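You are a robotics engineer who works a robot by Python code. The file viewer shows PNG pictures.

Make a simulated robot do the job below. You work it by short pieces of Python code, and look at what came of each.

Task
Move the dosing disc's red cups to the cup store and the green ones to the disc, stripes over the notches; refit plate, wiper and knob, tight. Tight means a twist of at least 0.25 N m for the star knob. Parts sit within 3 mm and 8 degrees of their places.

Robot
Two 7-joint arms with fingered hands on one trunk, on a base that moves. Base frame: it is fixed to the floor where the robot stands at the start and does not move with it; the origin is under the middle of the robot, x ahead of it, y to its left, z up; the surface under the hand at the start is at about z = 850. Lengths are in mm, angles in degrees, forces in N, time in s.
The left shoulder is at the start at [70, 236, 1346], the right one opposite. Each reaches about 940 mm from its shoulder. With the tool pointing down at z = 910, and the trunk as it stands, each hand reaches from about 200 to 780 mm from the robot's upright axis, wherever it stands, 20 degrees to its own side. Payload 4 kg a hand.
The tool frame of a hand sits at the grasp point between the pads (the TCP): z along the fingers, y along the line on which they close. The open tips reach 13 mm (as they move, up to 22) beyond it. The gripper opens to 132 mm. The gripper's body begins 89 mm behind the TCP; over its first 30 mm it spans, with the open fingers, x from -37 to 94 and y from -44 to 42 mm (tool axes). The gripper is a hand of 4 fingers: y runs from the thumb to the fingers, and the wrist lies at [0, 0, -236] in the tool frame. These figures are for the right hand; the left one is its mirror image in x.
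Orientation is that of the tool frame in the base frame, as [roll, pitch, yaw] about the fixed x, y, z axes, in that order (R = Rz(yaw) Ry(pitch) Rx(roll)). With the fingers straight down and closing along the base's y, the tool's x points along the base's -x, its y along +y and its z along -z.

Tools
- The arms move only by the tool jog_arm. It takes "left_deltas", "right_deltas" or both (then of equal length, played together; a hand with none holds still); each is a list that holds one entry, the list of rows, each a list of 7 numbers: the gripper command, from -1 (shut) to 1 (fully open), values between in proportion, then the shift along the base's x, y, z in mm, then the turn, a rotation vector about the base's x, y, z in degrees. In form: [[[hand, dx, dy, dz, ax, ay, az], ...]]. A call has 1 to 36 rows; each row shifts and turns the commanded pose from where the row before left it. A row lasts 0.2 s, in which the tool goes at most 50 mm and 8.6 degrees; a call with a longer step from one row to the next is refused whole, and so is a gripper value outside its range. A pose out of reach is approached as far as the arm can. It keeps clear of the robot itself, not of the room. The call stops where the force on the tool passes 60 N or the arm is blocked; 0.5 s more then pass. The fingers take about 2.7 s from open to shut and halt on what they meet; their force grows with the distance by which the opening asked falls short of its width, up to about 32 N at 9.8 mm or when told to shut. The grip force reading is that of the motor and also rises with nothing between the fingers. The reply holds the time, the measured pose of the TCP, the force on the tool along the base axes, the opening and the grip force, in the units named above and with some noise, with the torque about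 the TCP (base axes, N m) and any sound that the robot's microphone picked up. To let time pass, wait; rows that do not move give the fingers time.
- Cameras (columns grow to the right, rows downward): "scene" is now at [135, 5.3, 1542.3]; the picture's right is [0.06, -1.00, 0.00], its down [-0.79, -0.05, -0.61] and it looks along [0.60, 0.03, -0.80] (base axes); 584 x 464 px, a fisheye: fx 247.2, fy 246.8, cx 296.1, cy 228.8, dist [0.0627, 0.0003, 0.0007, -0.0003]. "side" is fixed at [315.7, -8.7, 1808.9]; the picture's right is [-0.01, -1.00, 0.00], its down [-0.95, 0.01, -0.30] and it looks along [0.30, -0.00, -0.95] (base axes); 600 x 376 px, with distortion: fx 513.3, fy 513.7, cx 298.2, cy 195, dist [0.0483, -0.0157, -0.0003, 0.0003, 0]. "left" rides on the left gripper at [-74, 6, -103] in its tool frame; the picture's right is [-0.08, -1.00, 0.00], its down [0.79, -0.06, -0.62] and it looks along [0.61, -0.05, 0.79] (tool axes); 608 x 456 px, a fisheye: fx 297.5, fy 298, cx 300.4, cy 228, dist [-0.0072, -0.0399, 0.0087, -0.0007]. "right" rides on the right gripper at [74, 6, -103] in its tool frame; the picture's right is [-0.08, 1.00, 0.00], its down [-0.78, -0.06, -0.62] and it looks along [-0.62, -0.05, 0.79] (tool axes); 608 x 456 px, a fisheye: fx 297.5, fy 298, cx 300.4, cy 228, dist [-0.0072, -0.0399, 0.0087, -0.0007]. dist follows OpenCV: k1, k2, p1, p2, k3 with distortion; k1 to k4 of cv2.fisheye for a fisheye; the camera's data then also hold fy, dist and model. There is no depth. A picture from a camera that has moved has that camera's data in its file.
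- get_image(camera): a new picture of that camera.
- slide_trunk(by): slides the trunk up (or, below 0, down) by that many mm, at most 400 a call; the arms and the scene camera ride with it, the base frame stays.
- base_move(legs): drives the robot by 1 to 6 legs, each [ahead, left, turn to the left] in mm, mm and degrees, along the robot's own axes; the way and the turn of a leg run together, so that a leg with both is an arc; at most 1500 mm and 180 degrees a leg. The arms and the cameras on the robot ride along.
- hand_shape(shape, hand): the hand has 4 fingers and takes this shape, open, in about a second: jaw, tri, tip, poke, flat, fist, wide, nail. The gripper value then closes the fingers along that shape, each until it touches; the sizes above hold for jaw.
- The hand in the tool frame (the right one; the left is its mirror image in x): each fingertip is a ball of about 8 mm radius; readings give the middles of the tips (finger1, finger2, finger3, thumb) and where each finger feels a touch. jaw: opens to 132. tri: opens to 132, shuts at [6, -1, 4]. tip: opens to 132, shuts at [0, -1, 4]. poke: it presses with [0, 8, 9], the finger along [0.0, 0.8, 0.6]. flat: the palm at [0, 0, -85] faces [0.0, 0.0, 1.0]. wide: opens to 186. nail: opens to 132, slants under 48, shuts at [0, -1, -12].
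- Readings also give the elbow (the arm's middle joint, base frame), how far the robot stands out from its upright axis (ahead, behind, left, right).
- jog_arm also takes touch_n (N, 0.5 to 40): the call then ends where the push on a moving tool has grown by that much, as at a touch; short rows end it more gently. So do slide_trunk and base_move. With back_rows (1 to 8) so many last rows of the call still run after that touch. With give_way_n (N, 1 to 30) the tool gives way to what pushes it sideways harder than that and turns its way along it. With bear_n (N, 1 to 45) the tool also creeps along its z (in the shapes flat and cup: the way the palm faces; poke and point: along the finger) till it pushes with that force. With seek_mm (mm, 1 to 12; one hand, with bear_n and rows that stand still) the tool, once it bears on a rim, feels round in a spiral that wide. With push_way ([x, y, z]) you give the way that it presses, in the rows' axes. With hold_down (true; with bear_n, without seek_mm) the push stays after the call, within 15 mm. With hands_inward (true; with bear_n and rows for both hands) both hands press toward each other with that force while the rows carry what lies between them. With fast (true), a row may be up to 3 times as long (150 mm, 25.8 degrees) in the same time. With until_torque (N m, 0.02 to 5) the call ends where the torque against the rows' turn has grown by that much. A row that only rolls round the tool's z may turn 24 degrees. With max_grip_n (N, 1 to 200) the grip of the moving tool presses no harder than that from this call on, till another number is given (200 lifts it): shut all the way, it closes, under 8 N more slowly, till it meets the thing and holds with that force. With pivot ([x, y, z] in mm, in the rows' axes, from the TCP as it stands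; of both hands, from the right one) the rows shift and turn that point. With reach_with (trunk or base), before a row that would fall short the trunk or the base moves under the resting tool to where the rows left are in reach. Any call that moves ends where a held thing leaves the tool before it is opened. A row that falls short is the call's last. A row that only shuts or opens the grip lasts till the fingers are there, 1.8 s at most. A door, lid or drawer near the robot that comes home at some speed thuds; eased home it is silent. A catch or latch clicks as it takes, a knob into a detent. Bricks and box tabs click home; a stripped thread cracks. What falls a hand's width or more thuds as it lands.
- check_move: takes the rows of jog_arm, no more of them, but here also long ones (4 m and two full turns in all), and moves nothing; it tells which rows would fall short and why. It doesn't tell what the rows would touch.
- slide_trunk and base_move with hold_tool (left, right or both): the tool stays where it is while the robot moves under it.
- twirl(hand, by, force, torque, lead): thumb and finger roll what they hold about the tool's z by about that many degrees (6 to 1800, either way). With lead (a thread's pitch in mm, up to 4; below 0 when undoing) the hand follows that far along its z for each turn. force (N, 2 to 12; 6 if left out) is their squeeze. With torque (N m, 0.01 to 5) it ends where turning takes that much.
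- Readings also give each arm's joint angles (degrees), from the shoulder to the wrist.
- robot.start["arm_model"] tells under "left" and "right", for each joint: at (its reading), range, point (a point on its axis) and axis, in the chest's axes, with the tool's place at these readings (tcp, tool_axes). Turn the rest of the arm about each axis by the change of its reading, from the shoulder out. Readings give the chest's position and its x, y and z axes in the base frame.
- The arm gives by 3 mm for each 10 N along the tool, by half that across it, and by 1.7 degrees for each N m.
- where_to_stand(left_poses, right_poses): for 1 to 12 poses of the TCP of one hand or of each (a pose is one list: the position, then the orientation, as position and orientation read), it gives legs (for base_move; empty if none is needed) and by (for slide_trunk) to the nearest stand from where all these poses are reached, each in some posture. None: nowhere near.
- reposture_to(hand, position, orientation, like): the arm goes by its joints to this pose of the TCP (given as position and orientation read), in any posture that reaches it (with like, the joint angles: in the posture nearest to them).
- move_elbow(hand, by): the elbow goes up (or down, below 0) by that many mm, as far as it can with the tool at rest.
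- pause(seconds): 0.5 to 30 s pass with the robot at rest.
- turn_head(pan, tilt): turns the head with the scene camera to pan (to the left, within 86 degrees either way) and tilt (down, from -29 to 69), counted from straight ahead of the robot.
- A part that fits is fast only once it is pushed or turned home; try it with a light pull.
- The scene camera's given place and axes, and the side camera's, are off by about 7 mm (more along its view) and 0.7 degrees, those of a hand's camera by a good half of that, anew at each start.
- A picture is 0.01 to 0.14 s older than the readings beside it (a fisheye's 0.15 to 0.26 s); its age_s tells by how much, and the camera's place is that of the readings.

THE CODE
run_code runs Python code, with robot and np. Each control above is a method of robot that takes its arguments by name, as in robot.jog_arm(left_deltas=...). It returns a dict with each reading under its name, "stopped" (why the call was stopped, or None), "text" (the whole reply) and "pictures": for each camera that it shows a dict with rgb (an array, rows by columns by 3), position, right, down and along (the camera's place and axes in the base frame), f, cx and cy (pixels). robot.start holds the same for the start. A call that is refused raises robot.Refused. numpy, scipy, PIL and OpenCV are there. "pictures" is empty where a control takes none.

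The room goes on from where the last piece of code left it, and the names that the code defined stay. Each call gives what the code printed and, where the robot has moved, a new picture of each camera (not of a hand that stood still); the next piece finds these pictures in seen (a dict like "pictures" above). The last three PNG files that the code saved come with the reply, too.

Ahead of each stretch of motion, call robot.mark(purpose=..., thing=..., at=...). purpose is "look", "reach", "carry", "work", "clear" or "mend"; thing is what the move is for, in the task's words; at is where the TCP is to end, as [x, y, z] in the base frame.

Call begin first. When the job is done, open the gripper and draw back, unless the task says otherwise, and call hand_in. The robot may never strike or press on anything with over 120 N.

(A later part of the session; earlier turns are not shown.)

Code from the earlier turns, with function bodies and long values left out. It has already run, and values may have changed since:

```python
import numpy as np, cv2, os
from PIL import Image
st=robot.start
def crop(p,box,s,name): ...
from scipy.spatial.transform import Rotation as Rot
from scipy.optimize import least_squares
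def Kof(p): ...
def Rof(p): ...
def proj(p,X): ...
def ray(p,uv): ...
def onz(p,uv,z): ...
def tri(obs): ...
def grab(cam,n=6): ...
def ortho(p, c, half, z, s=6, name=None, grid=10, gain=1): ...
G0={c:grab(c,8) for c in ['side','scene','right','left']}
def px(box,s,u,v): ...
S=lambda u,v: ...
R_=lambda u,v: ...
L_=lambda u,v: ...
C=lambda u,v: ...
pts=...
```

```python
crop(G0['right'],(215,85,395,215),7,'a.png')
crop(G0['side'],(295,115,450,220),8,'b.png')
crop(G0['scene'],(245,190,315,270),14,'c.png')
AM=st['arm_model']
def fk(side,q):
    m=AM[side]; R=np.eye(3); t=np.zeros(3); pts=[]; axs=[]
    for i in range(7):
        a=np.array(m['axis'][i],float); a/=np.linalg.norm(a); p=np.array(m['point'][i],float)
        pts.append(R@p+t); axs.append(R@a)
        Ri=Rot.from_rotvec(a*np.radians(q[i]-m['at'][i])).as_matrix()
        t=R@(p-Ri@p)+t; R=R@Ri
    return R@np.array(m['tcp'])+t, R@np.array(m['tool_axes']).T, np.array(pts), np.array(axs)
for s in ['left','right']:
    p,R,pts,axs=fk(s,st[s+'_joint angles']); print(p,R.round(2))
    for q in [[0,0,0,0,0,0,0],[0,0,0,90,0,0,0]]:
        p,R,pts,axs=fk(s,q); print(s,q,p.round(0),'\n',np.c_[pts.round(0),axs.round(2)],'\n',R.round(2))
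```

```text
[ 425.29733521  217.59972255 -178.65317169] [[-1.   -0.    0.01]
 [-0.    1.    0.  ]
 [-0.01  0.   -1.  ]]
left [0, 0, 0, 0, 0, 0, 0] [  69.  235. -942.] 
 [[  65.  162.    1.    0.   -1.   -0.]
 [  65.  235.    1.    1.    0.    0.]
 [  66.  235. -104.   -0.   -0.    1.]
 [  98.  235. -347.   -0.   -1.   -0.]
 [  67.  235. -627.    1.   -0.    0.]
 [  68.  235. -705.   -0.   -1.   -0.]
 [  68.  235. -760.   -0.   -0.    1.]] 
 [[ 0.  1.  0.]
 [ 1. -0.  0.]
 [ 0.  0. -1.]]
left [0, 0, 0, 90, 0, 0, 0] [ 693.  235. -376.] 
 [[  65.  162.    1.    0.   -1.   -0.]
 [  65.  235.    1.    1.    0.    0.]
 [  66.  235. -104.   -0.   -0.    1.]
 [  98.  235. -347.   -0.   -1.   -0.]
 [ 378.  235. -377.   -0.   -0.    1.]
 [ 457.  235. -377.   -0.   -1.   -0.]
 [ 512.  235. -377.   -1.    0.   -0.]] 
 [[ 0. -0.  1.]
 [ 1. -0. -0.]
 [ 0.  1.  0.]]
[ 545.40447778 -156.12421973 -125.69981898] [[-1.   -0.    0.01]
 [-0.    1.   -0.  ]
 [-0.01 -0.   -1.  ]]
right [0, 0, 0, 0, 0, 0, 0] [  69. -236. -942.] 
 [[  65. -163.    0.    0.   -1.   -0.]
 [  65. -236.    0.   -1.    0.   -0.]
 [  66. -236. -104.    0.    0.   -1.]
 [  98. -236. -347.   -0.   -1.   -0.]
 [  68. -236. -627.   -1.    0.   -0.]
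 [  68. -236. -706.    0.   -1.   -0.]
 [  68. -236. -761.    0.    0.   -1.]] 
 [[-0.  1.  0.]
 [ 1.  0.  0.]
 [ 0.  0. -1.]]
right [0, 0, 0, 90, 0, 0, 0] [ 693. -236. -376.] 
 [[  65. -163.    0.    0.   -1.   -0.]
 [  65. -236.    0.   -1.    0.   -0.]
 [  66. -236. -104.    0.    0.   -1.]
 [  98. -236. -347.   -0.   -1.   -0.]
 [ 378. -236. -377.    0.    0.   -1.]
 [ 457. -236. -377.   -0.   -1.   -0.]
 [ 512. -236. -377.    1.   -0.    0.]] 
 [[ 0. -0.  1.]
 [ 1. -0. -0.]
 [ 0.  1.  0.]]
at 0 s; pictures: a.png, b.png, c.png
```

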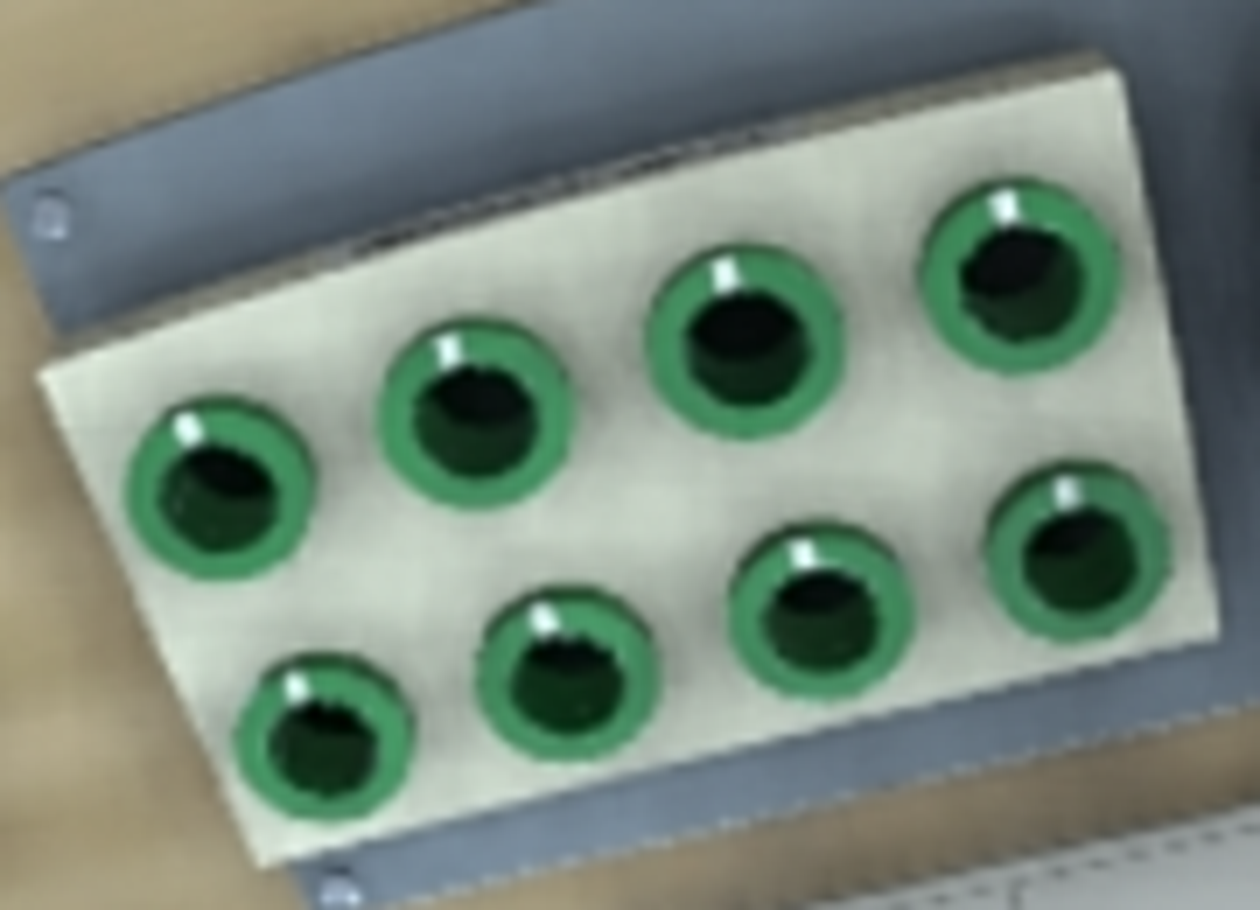

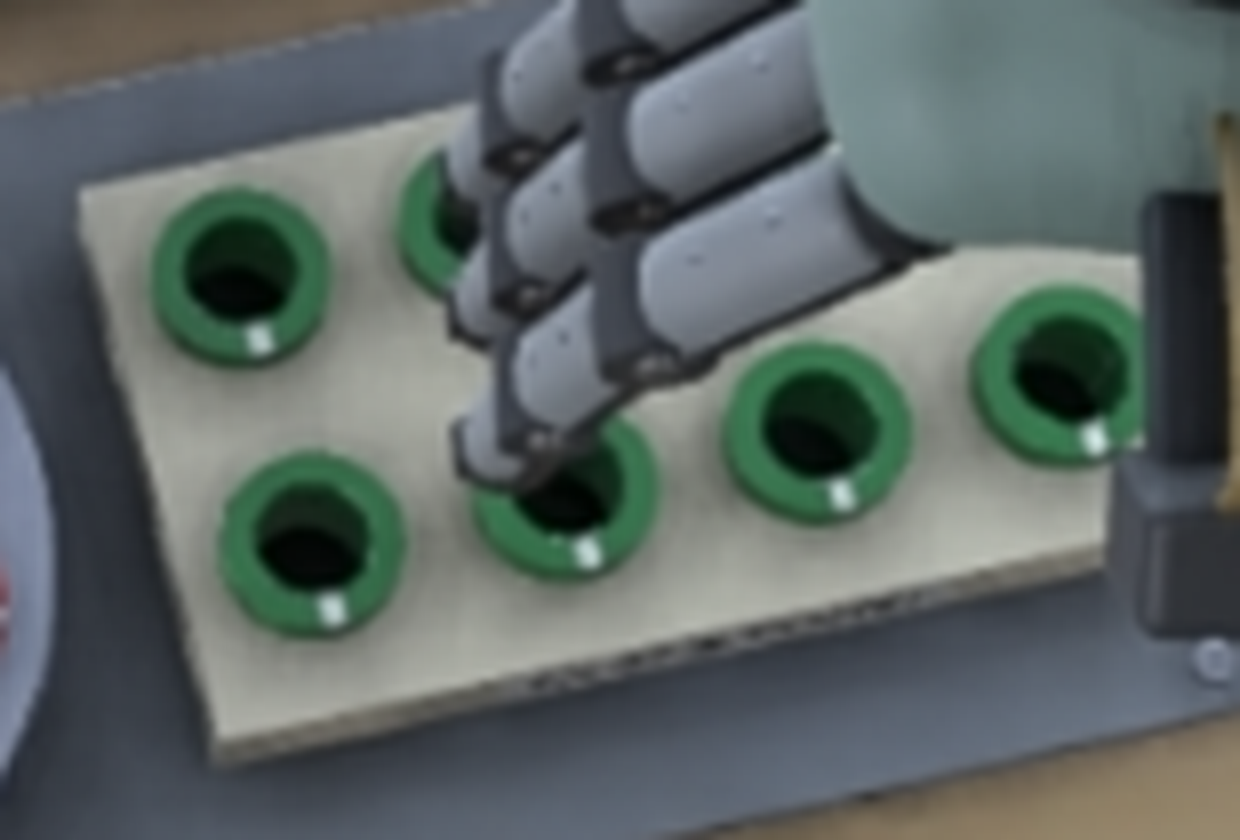

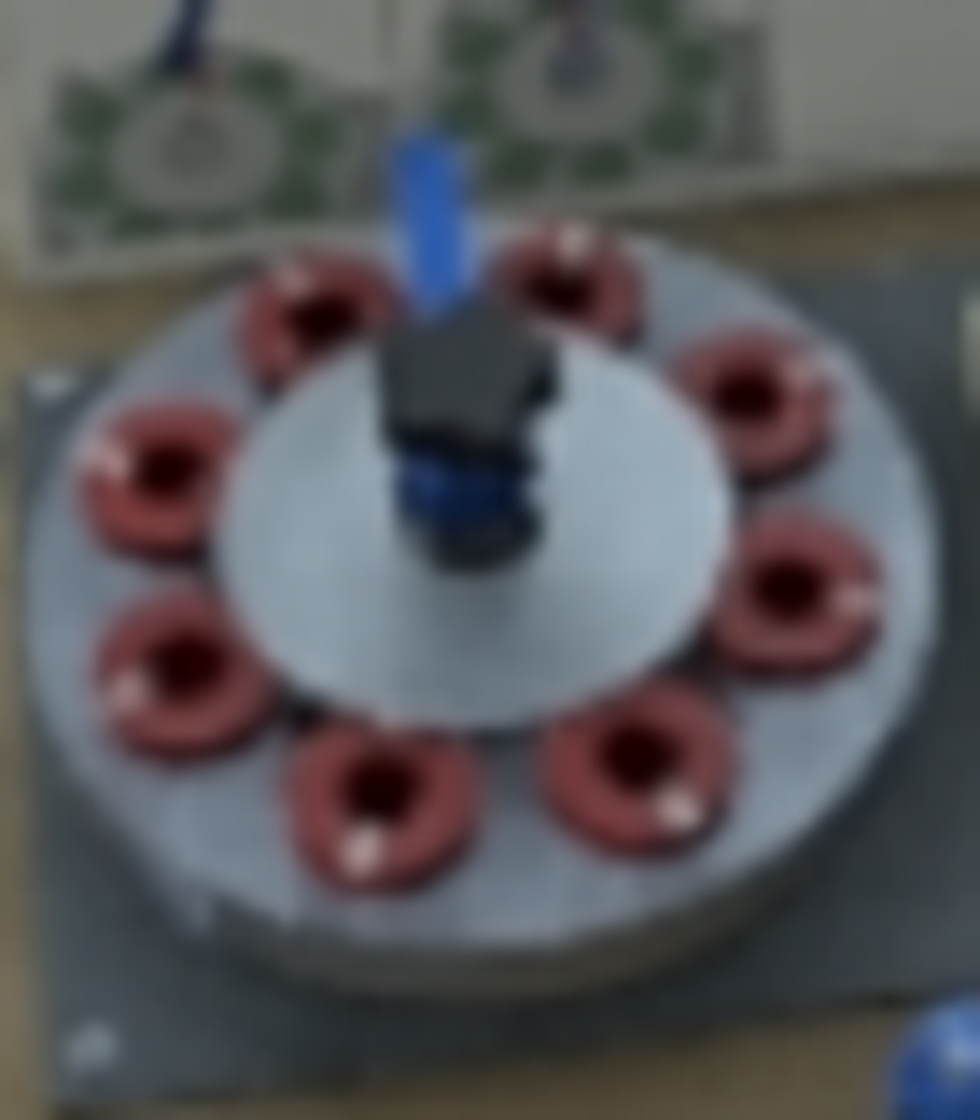

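```python
Rg=lambda u,v:(G0['right'],px((215,85),7,u,v))
Sg=lambda u,v:(G0['side'],px((295,115),8,u,v))
for k,o in {'n0':[Rg(1005,207),Sg(332,610)],'n1':[Rg(724,274),Sg(588,553)],'n2':[Rg(449,350),Sg(843,494)],'n3':[Rg(188,428),Sg(1095,438)],'f0':[Rg(1068,492),Sg(260,340)],'c0':[Rg(1118,70),Sg(215,745)],'c1':[Rg(1218,634),Sg(80,190)],'bolt':[Rg(50,215),Sg(1215,660)]}.items():
    print(k,tri(o))
for uv in [(1021,278),(746,343),(476,415),(221,490),(1078,553),(822,612),(568,676),(325,738)]:
    print(onz(G0['right'],px((215,85),7,*uv),910).round(1))
def Rdown(psi):
    # tool y at azimuth psi, z down
    c,s=np.cos(np.radians(psi)),np.sin(np.radians(psi))
    y=np.array([c,s,0]); z=np.array([0,0,-1.]); return np.c_[np.cross(y,z),y,z]
def rpy(R): return Rot.from_matrix(R).as_euler('xyz',degrees=True)
def Rrpy(o): return Rot.from_euler('xyz',o,degrees=True).as_matrix()
def u2(a): return np.array([np.cos(np.radians(a)),np.sin(np.radians(a))])
DC=np.array([616.5,92.5]); A0=12.4
dang=[A0+22.5+45*k for k in range(8)]
dpos=[DC+75*u2(a) for a in dang]
print(np.round(dpos,1),dang)
# sheet corners
Sa=lambda u,v:(G0['side'],px((130,0),4,u,v))
print('sheet BL',tri([Sa(190,552),C(133,602)]),'BR',tri([Sa(992,382),C(762,527),(G0['right'],px((200,30),3.5,367,668))]))
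print('sheet TR',tri([C(750,66),(G0['right'],px((200,30),3.5,447,1220))]))
print('wiper tip',tri([S(492,115),C(303,540)]))
```

```text
n0 (array([597.89140368, -80.11710665, 930.19875793]), [array([0.3, 2.1]), array([0.2, 1.6])])
n1 (array([ 605.05635517, -135.93862568,  945.27602274]), [array([0.4, 2.6]), array([0.1, 1.9])])
n2 (array([ 604.85872457, -185.38269923,  980.2170038 ]), [array([0.2, 3.6]), array([-0. ,  2.6])])
n3 (array([ 598.18496264, -224.33749064, 1026.83959504]), [array([-1.7,  5.6]), array([-1.6,  3.6])])
f0 (array([665.89463733, -65.27507273, 920.25489465]), [array([-0.4,  2.7]), array([-0.4,  2.2])])
c0 (array([572.61603777, -53.9838485 , 913.68706832]), [array([0.3, 1.2]), array([0.2, 0.9])])
c1 (array([712.56312093, -23.9815994 , 900.84834492]), [array([-0.6,  2.5]), array([-0.6,  2.2])])
bolt (array([ 538.78216625, -223.35901338, 1087.96071242]), [array([-5.8,  0.3]), array([-3.4, -0.3])])
[[616.6 -73.6 910. ]]
[[ 628.5 -131.2  910. ]]
[[ 640.4 -188.4  910. ]]
[[ 652.1 -245.2  910. ]]
[[681.1 -59.9 910. ]]
[[ 692.8 -117.2  910. ]]
[[ 704.9 -174.6  910. ]]
[[ 716.3 -231.6  910. ]]
[[678.  135.4]
 [629.7 166.3]
 [573.6 154. ]
 [542.7 105.7]
 [555.   49.6]
 [603.3  18.7]
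 [659.4  31. ]
 [690.3  79.3]] [34.9, 79.9, 124.9, 169.9, 214.9, 259.9, 304.9, 349.9]
sheet BL (array([747.22148774, 231.97071764, 842.017199  ]), [array([ 0.9, -0.1]), array([-0.5, -0. ])]) BR (array([ 828.7802358 , -173.95922571,  853.25898495]), [array([-2.3,  2. ]), array([-0.2, -0.2]), array([-2.6,  1.9])])
sheet TR (array([ 965.57500278, -141.21529442, 1114.4311527 ]), [array([ 0.1, -0.2]), array([ 0.2, -0.4])])
wiper tip (array([726.3617498 , 112.67760064, 926.1572689 ]), [array([ 0.1, -0. ]), array([-0.1, -0. ])])
at 0 s; pictures: none, as the robot has not moved
```

```python
S0=np.array([616.6,-73.6]); 
spos=[S0+58.5*i*u2(A0-90)+66*j*u2(A0) for j in range(2) for i in range(4)]
def ik(side,pc,Rc,q0,iters=200):
    rng=np.array(AM[side]['range']); q=np.array(q0,float)
    def f(q):
        p,R,_,_=fk(side,q)
        return np.r_[p-pc,200*Rot.from_matrix(R@Rc.T).as_rotvec(),0.01*(q-q0)[:6]]
    r=least_squares(f,np.clip(q,rng[:,0]+2.1,rng[:,1]-2.1),bounds=(rng[:,0]+2,rng[:,1]-2),max_nfev=iters)
    return r.x,np.linalg.norm(r.fun[:6])
def to_chest(stand,p,R):
    x,y,h,z=stand; Rb=Rot.from_euler('z',h,degrees=True).as_matrix()
    return Rb.T@(np.array(p)-np.array([x,y,z]))-np.array([8,3,0]),Rb.T@R
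qR=np.array(st['right_joint angles']);qL=np.array(st['left_joint angles'])
for stand in [(0,0,0,1345),(110,30,0,1345),(110,30,0,1280),(140,60,0,1300)]:
    print(stand)
    for nm,side,p,psi in [('d%d'%k,'right',[*dpos[k],915],30) for k in (0,1,3,5,7)]+[('s%d'%k,'right',[*spos[k],905],30) for k in (0,3,4,7)]+[('knob','left',[*DC,975],0),('s0','left',[*spos[0],905],0),('park','left',[420,230,870],0)]:
        pc,Rc=to_chest(stand,p,Rdown(psi)); q,e=ik(side,pc,Rc,qR if side=='right' else qL)
        print('  ',nm,side,q.round(0),round(e,1))
print(robot.where_to_stand(right_poses=[[*dpos[k],915,*rpy(Rdown(dang[k]+180))] for k in range(8)]+[[*spos[k],905,*rpy(Rdown(A0))] for k in (0,3,4,7)]))
```

```text
(0, 0, 0, 1345)
   d0 right [  89.  -21. -139.   36.  -43.   34.  136.] 44.9
   d1 right [  86.  -21. -119.   36.  -60.   17.  125.] 39.3
   d3 right [  93.  -15. -123.   60.  -61.   18.  139.] 0.0
   d5 right [  92.   -6. -124.   57.  -61.   20.  128.] 0.0
   d7 right [  88.  -21. -145.   30.  -45.   41.  132.] 28.3
   s0 right [  92.    6. -124.   64.  -60.   16.  122.] 0.0
   s3 right [  92.   21. -126.   59.  -60.   19.  102.] 0.0
   s4 right [  89.   -9. -142.   36.  -53.   39.  119.] 0.0
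   s7 right [  83.    1. -145.   20.  -55.   46.   98.] 0.9
   knob left [ 115.    1. -145.   89.  -38.   20. -170.] 56.4
   s0 left [ 101.  -17. -145.   64.  -35.   28. -170.] 35.4
   park left [ 104.   19. -145.  120.  -49.  -15. -170.] 54.2
(110, 30, 0, 1345)
   d0 right [  92.  -18. -126.   52.  -61.   23.  135.] 0.0
   d1 right [  93.  -19. -123.   60.  -61.   18.  143.] 0.0
   d3 right [  95.   -5. -118.   92.  -61.    4.  157.] 0.0
   d5 right [  96.    7. -120.   92.  -61.    5.  145.] 0.0
   d7 right [  92.   -9. -123.   60.  -61.   19.  132.] 0.0
   s0 right [  96.   20. -122.   97.  -59.    2.  136.] 0.0
   s3 right [  97.   39. -127.   92.  -58.    5.  112.] 0.0
   s4 right [  94.   13. -122.   80.  -60.    9.  128.] 0.0
   s7 right [  94.   30. -125.   75.  -59.   12.  107.] 0.0
   knob left [ 121.   -0. -145.  103.  -32.   19. -170.] 9.9
   s0 left [ 103.  -20. -139.   74.  -40.   25. -170.] 0.0
   park left [ 101.   22. -145.  133.  -47.  -24. -170.] 19.1
(110, 30, 0, 1280)
   d0 right [  99.  -15. -122.   58.  -65.   25.  137.] 0.0
   d1 right [ 100.  -17. -118.   66.  -65.   22.  145.] 0.0
   d3 right [ 102.   -3. -114.   97.  -64.   10.  160.] 0.0
   d5 right [ 102.    9. -116.   97.  -64.   10.  147.] 0.0
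   d7 right [ 100.   -6. -120.   65.  -65.   21.  134.] 0.0
   s0 right [ 103.   22. -120.  102.  -64.    7.  138.] 0.0
   s3 right [ 105.   41. -125.   97.  -64.    8.  114.] 0.0
   s4 right [ 101.   15. -120.   85.  -64.   13.  130.] 0.0
   s7 right [ 102.   32. -124.   79.  -64.   15.  108.] 0.0
   knob left [ 130.    1. -145.  106.  -30.   26. -170.] 4.3
   s0 left [ 110.  -17. -133.   79.  -44.   27. -170.] 0.0
   park left [ 113.   25. -145.  141.  -46.  -17. -170.] 10.4
(140, 60, 0, 1300)
   d0 right [  98.   -8. -119.   72.  -64.   17.  141.] 0.0
   d1 right [  99.  -10. -117.   78.  -64.   14.  150.] 0.0
   d3 right [ 101.    1. -115.  106.  -63.    4.  164.] 0.0
   d5 right [ 101.   14. -118.  105.  -63.    4.  149.] 0.0
   d7 right [  99.    1. -119.   78.  -64.   15.  138.] 0.0
   s0 right [ 101.   27. -121.  109.  -62.    2.  139.] 0.0
   s3 right [ 104.   47. -127.  101.  -62.    5.  112.] 0.0
   s4 right [ 100.   21. -121.   93.  -62.    8.  131.] 0.0
   s7 right [ 101.   38. -125.   86.  -62.   11.  108.] 0.0
   knob left [ 123.    3. -136.  107.  -40.   21. -170.] 0.0
   s0 left [ 105.  -19. -128.   78.  -50.   23. -170.] 0.0
   park left [  90.   35. -122.  141.  -68.  -24. -170.] 0.0
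{'stopped': None, 'text': 'legs: [[75.0, 150.0, 0.0], [0.0, 0.0, 30.0]]\nby: 0.0', 'legs': [[75.0, 150.0, 0.0], [0.0, 0.0, 30.0]], 'by': 0.0, 'pictures': {}}
at 0 s; pictures: scene, side
```

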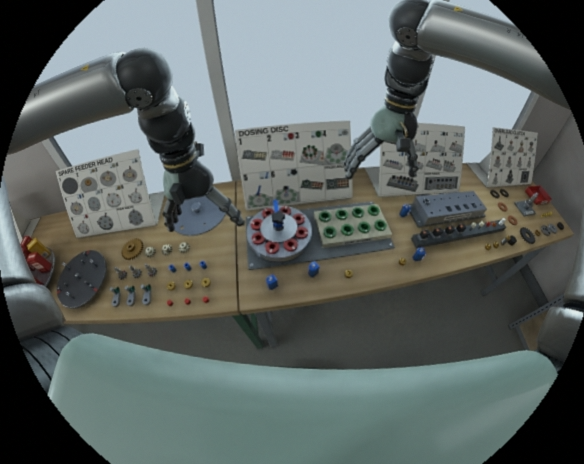

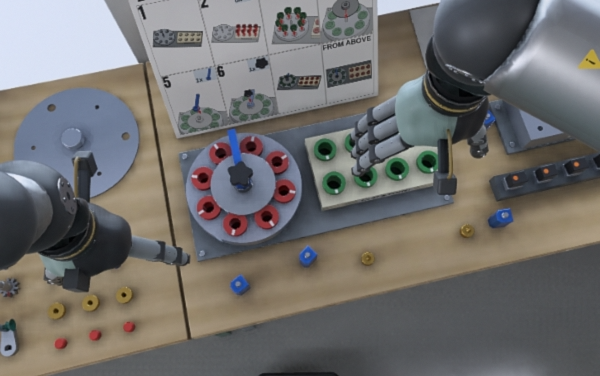

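```python
a=np.array(crop(G0['scene'],(150,270,450,390),4.5,'a.png')); Image.fromarray(np.clip(a*2.0,0,255).astype(np.uint8)).save('a.png')
a=np.array(crop(G0['left'],(200,100,500,420),3.5,'b.png')); Image.fromarray(np.clip(a*1.5,0,255).astype(np.uint8)).save('b.png')
print(onz(G0['scene'],[(263,347),(270,343)],0), onz(G0['side'],[(300,373)],250),onz(G0['left'],[(283,180),(412,150),(400,190),(283,146)],250))
```

```text
[[397.73787342 220.53759067   0.        ]
 [426.31522391 180.58220299   0.        ]] [[275.94449327 -13.3170473  250.        ]] [[ -57.18930363  247.39107674  250.        ]
 [ 123.95370872 -236.90503041  250.        ]
 [ -58.76558912 -232.43486015  250.        ]
 [  86.16101146  254.35553113  250.        ]]
at 0 s; pictures: a.png, b.png
```

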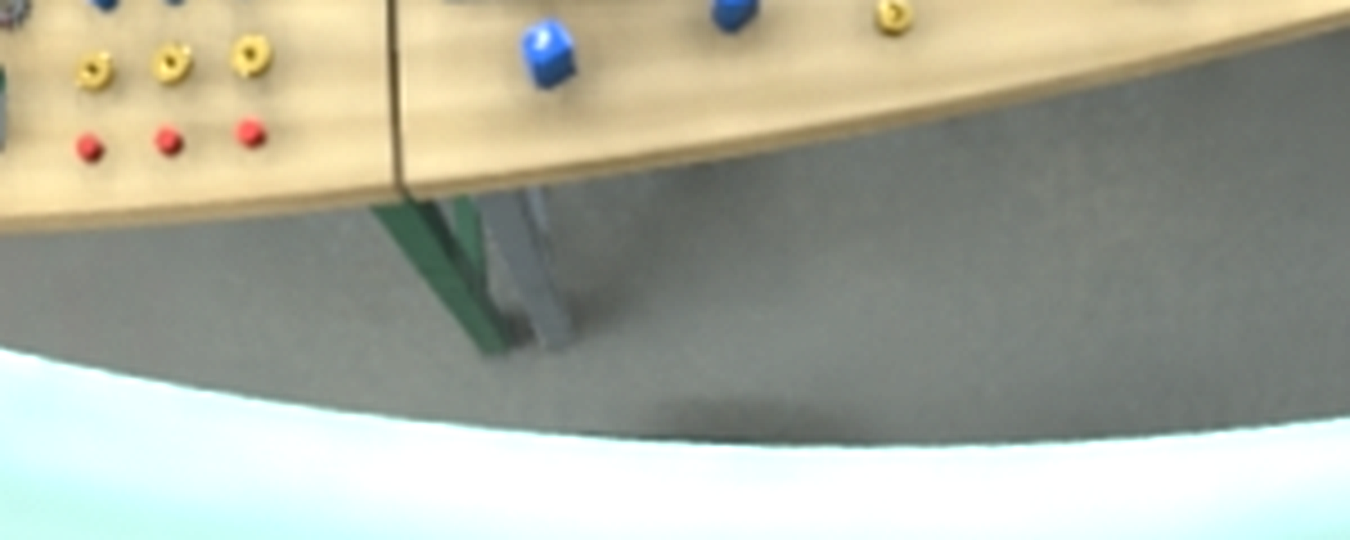

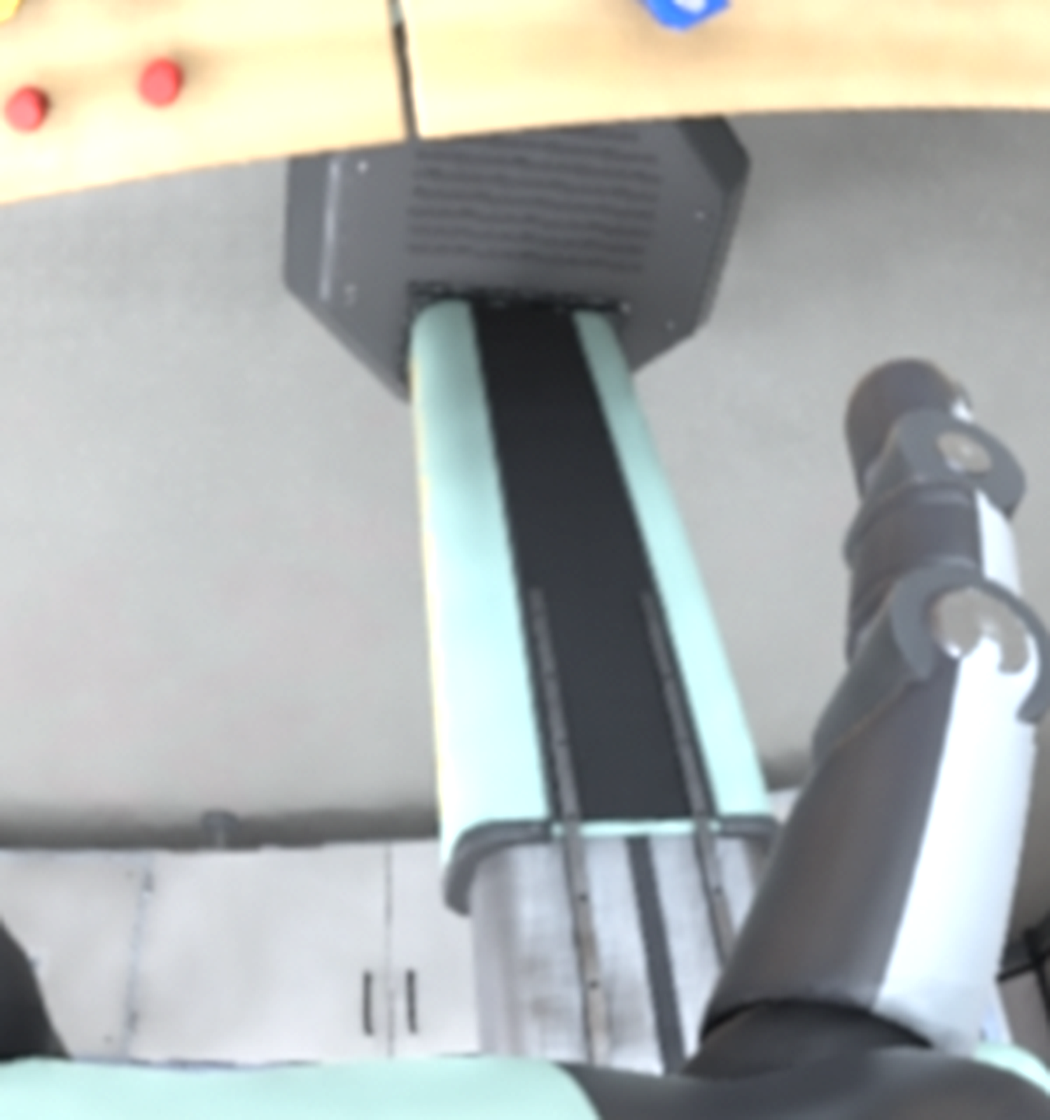

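```python
for stand in [(75,-5,12,1345),(80,-30,12,1345),(90,-20,0,1345)]:
    print(stand)
    for nm,side,p,psi in [('d%d'%k,'right',[*dpos[k],915],170) for k in (0,1,3,5,7)]+[('s%d'%k,'right',[*spos[k],905],170) for k in (0,3,4,7)]+[('knob','left',[*DC,975],170),('s0','left',[*spos[0],905],170),('park','left',[420,230,870],170)]:
        pc,Rc=to_chest(stand,p,Rdown(psi)); q0=(qR if side=='right' else qL).copy(); q0[6]=0
        q0[:6]=[110,15,-105,85,-78,10]
        q,e=ik(side,pc,Rc,q0)
        print('  ',nm,side,q.round(0),round(e,1),'neutral',round(170+q[6] if side=='right' else 170-q[6]))
```

```text
(75, -5, 12, 1345)
   d0 right [  88.   -6. -116.   48.  -68.   15.  -10.] 0.0 neutral 160
   d1 right [  88.   -7. -114.   57.  -69.   11.   -1.] 0.0 neutral 169
   d3 right [  90.    6. -112.   91.  -68.    0.   16.] 0.0 neutral 186
   d5 right [  91.   19. -113.   91.  -67.    0.    4.] 0.0 neutral 174
   d7 right [  88.    4. -114.   58.  -68.   11.  -11.] 0.0 neutral 159
   s0 right [  91.   33. -116.   97.  -65.   -2.   -4.] 0.0 neutral 166
   s3 right [  93.   53. -118.   94.  -64.    0.  -28.] 0.0 neutral 142
   s4 right [  90.   26. -114.   80.  -66.    4.  -13.] 0.0 neutral 157
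   s7 right [  90.   44. -116.   77.  -65.    6.  -34.] 0.0 neutral 136
   knob left [  95.    3. -110.   76.  -72.   10.  -38.] 0.0 neutral 208
   s0 left [ 74. -21. -90.  42. -80. -14. -50.] 11.4 neutral 220
   park left [  87.   33. -121.  118.  -62.  -16.  -31.] 0.0 neutral 201
(80, -30, 12, 1345)
   d0 right [  87.  -12. -119.   42.  -68.   19.   -9.] 0.0 neutral 161
   d1 right [  88.  -12. -116.   51.  -69.   14.   -2.] 0.0 neutral 168
   d3 right [  90.    2. -112.   87.  -68.    1.   17.] 0.0 neutral 187
   d5 right [  91.   16. -113.   89.  -67.    1.    6.] 0.0 neutral 176
   d7 right [  88.   -1. -115.   54.  -69.   13.  -11.] 0.0 neutral 159
   s0 right [  91.   29. -115.   96.  -65.   -2.   -2.] 0.0 neutral 168
   s3 right [  93.   51. -118.   95.  -64.   -1.  -24.] 0.0 neutral 146
   s4 right [  89.   23. -114.   79.  -66.    4.  -11.] 0.0 neutral 159
   s7 right [  90.   42. -116.   78.  -65.    5.  -31.] 0.0 neutral 139
   knob left [  95.    7. -110.   80.  -72.    9.  -38.] 0.0 neutral 208
   s0 left [  79.  -21. -102.   45.  -77.   -1.  -45.] 0.1 neutral 215
   park left [  88.   38. -122.  119.  -61.  -17.  -35.] 0.0 neutral 205
(90, -20, 0, 1345)
   d0 right [  82.  -21. -107.   36.  -71.    7.  -21.] 19.9 neutral 149
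   d1 right [ 76. -21. -91.  40. -78. -11. -21.] 18.0 neutral 149
   d3 right [  89.  -12. -112.   77.  -69.    4.   10.] 0.0 neutral 180
   d5 right [  89.    1. -112.   79.  -68.    4.   -1.] 0.0 neutral 169
   d7 right [  88.  -21. -127.   38.  -63.   27.  -14.] 1.7 neutral 156
   s0 right [  89.   14. -113.   86.  -67.    1.   -7.] 0.0 neutral 163
   s3 right [  91.   34. -115.   86.  -65.    2.  -28.] 0.0 neutral 142
   s4 right [  88.    6. -114.   66.  -67.    8.  -18.] 0.0 neutral 152
   s7 right [  88.   24. -114.   66.  -67.    9.  -36.] 0.0 neutral 134
   knob left [  97.   24. -111.   96.  -71.    5.  -28.] 0.0 neutral 198
   s0 left [  88.   -4. -113.   71.  -68.    5.  -24.] 0.0 neutral 194
   park left [  88.   52. -126.  129.  -60.  -23.  -29.] 0.0 neutral 199
at 0 s; pictures: none, as the robot has not moved
```

```python
last=dict(st)
LOG=[]
def upd(r,show=None):
    for k,v in r.items():
        if k not in('pictures',): last[k]=v
    LOG.append({k:v for k,v in r.items() if k!='pictures'})
    if r.get('stopped'): print('STOPPED:',r['stopped'])
    return r
def rep(s):
    R=Rrpy(last[s+'_orientation']); psi=np.degrees(np.arctan2(R[1,1],R[0,1]))%360
    print(s,'t',last['t'],'p',np.round(last[s+'_position'],1),'psi %.1f'%psi,'z',R[:2,2].round(3),'F',last[s+'_force'],'T',last[s+'_wrist_torque'],'w',last[s+'_width'],'gf',last[s+'_grip_force'],'\n   q',last[s+'_joint angles'],'tips',last[s+'_fingertips'])
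robot.mark(purpose='reach',thing='dosing disc and cup store',at=[590,200,1164])
r=upd(robot.base_move(legs=[[86,-20,10]]))
print(r['text'])
```

```text
t: 1.8
left_position: [477.0, 278.5, 1162.2]
left_orientation: [-180.0, -0.2, -169.9]
left_force: [0.2, 0.4, -0.1]
left_wrist_torque: [-0.01, -0.01, 0.02]
left_width: 131.6
left_grip_force: 0.1
left_shape: jaw
left_fingertips: [[-23.2, 73.8, 5.7], [-0.2, 73.8, 5.0], [22.9, 73.8, 5.1], [0.3, -76.4, 4.0]]
left_joint angles: [125.4, 46.9, -107.8, 124.6, -83.7, 24.3, -104.7]
left_elbow: [290.5, 499.5, 1486.5]
right_position: [660.7, -68.3, 1214.8]
right_orientation: [-179.9, -0.2, -169.9]
right_force: [0.3, -0.1, -0.1]
right_wrist_torque: [0.02, 0.01, 0.02]
right_width: 131.9
right_grip_force: 0.1
right_shape: jaw
right_fingertips: [[23.2, 74.2, 4.8], [0.6, 74.4, 4.7], [-22.7, 74.6, 5.0], [-0.2, -74.9, 4.1]]
right_joint angles: [126.4, 25.3, -112.9, 91.3, -83.8, 32.2, 61.1]
right_elbow: [486.5, -301.7, 1528.4]
trunk travel left (down, up): [-825.0, 115.0]
robot x, y, heading: [89.2, -12.3, 10.1]
stands out: [609.0, 288.0, 544.0, 437.0]
chest position: [94.3, -10.7, 1344.8]
chest axes: [[0.9845, 0.1753, -0.0048], [-0.1753, 0.9845, -0.0005], [0.0047, 0.0013, 1.0]]
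head pan, tilt: [3.3, 52.5]
at 2 s; pictures: scene, right, left, side
```

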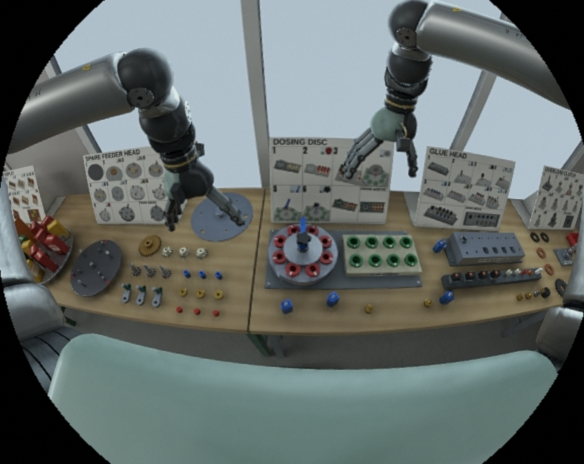

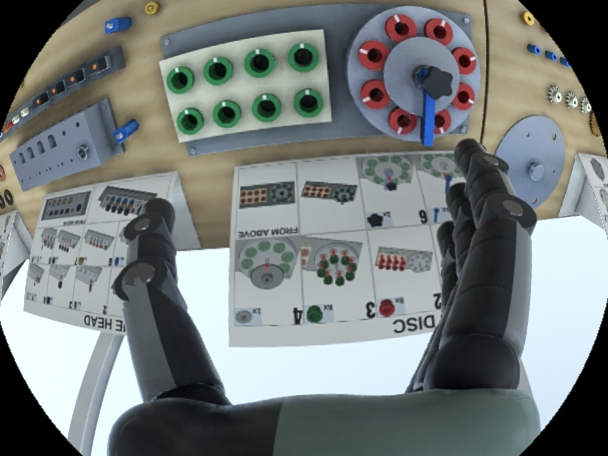

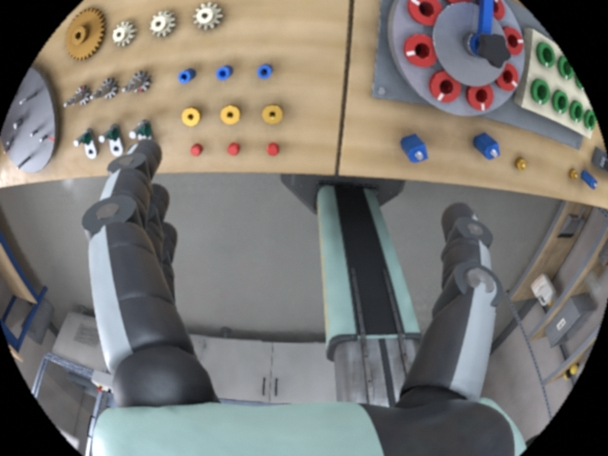

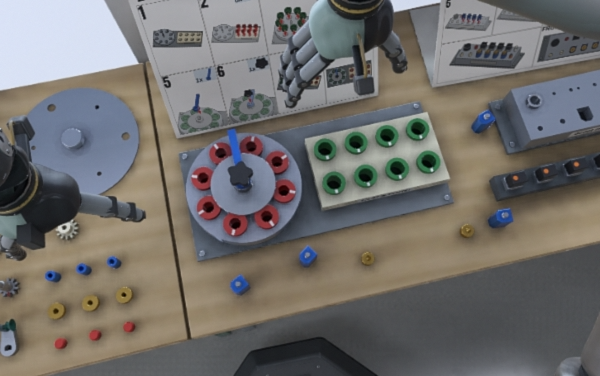

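```python
def snap(cam,n=6):
    p=grab(cam,n); p['cam']=cam
    if cam in('left','right'):
        p['tcp']=np.array(last[cam+'_position']); p['Rt']=Rrpy(last[cam+'_orientation'])
    return p
for c in G0: G0[c]['cam']=c
G1={c:snap(c,8) for c in ['side','scene','right','left']}
crop(G1['right'],(340,0,490,155),8,'a.png')
crop(G1['left'],(370,0,600,150),6,'b.png')
crop(G1['scene'],(258,205,430,320),8,'c.png')
```

```text
at 2 s; pictures: a.png, b.png, c.png
```

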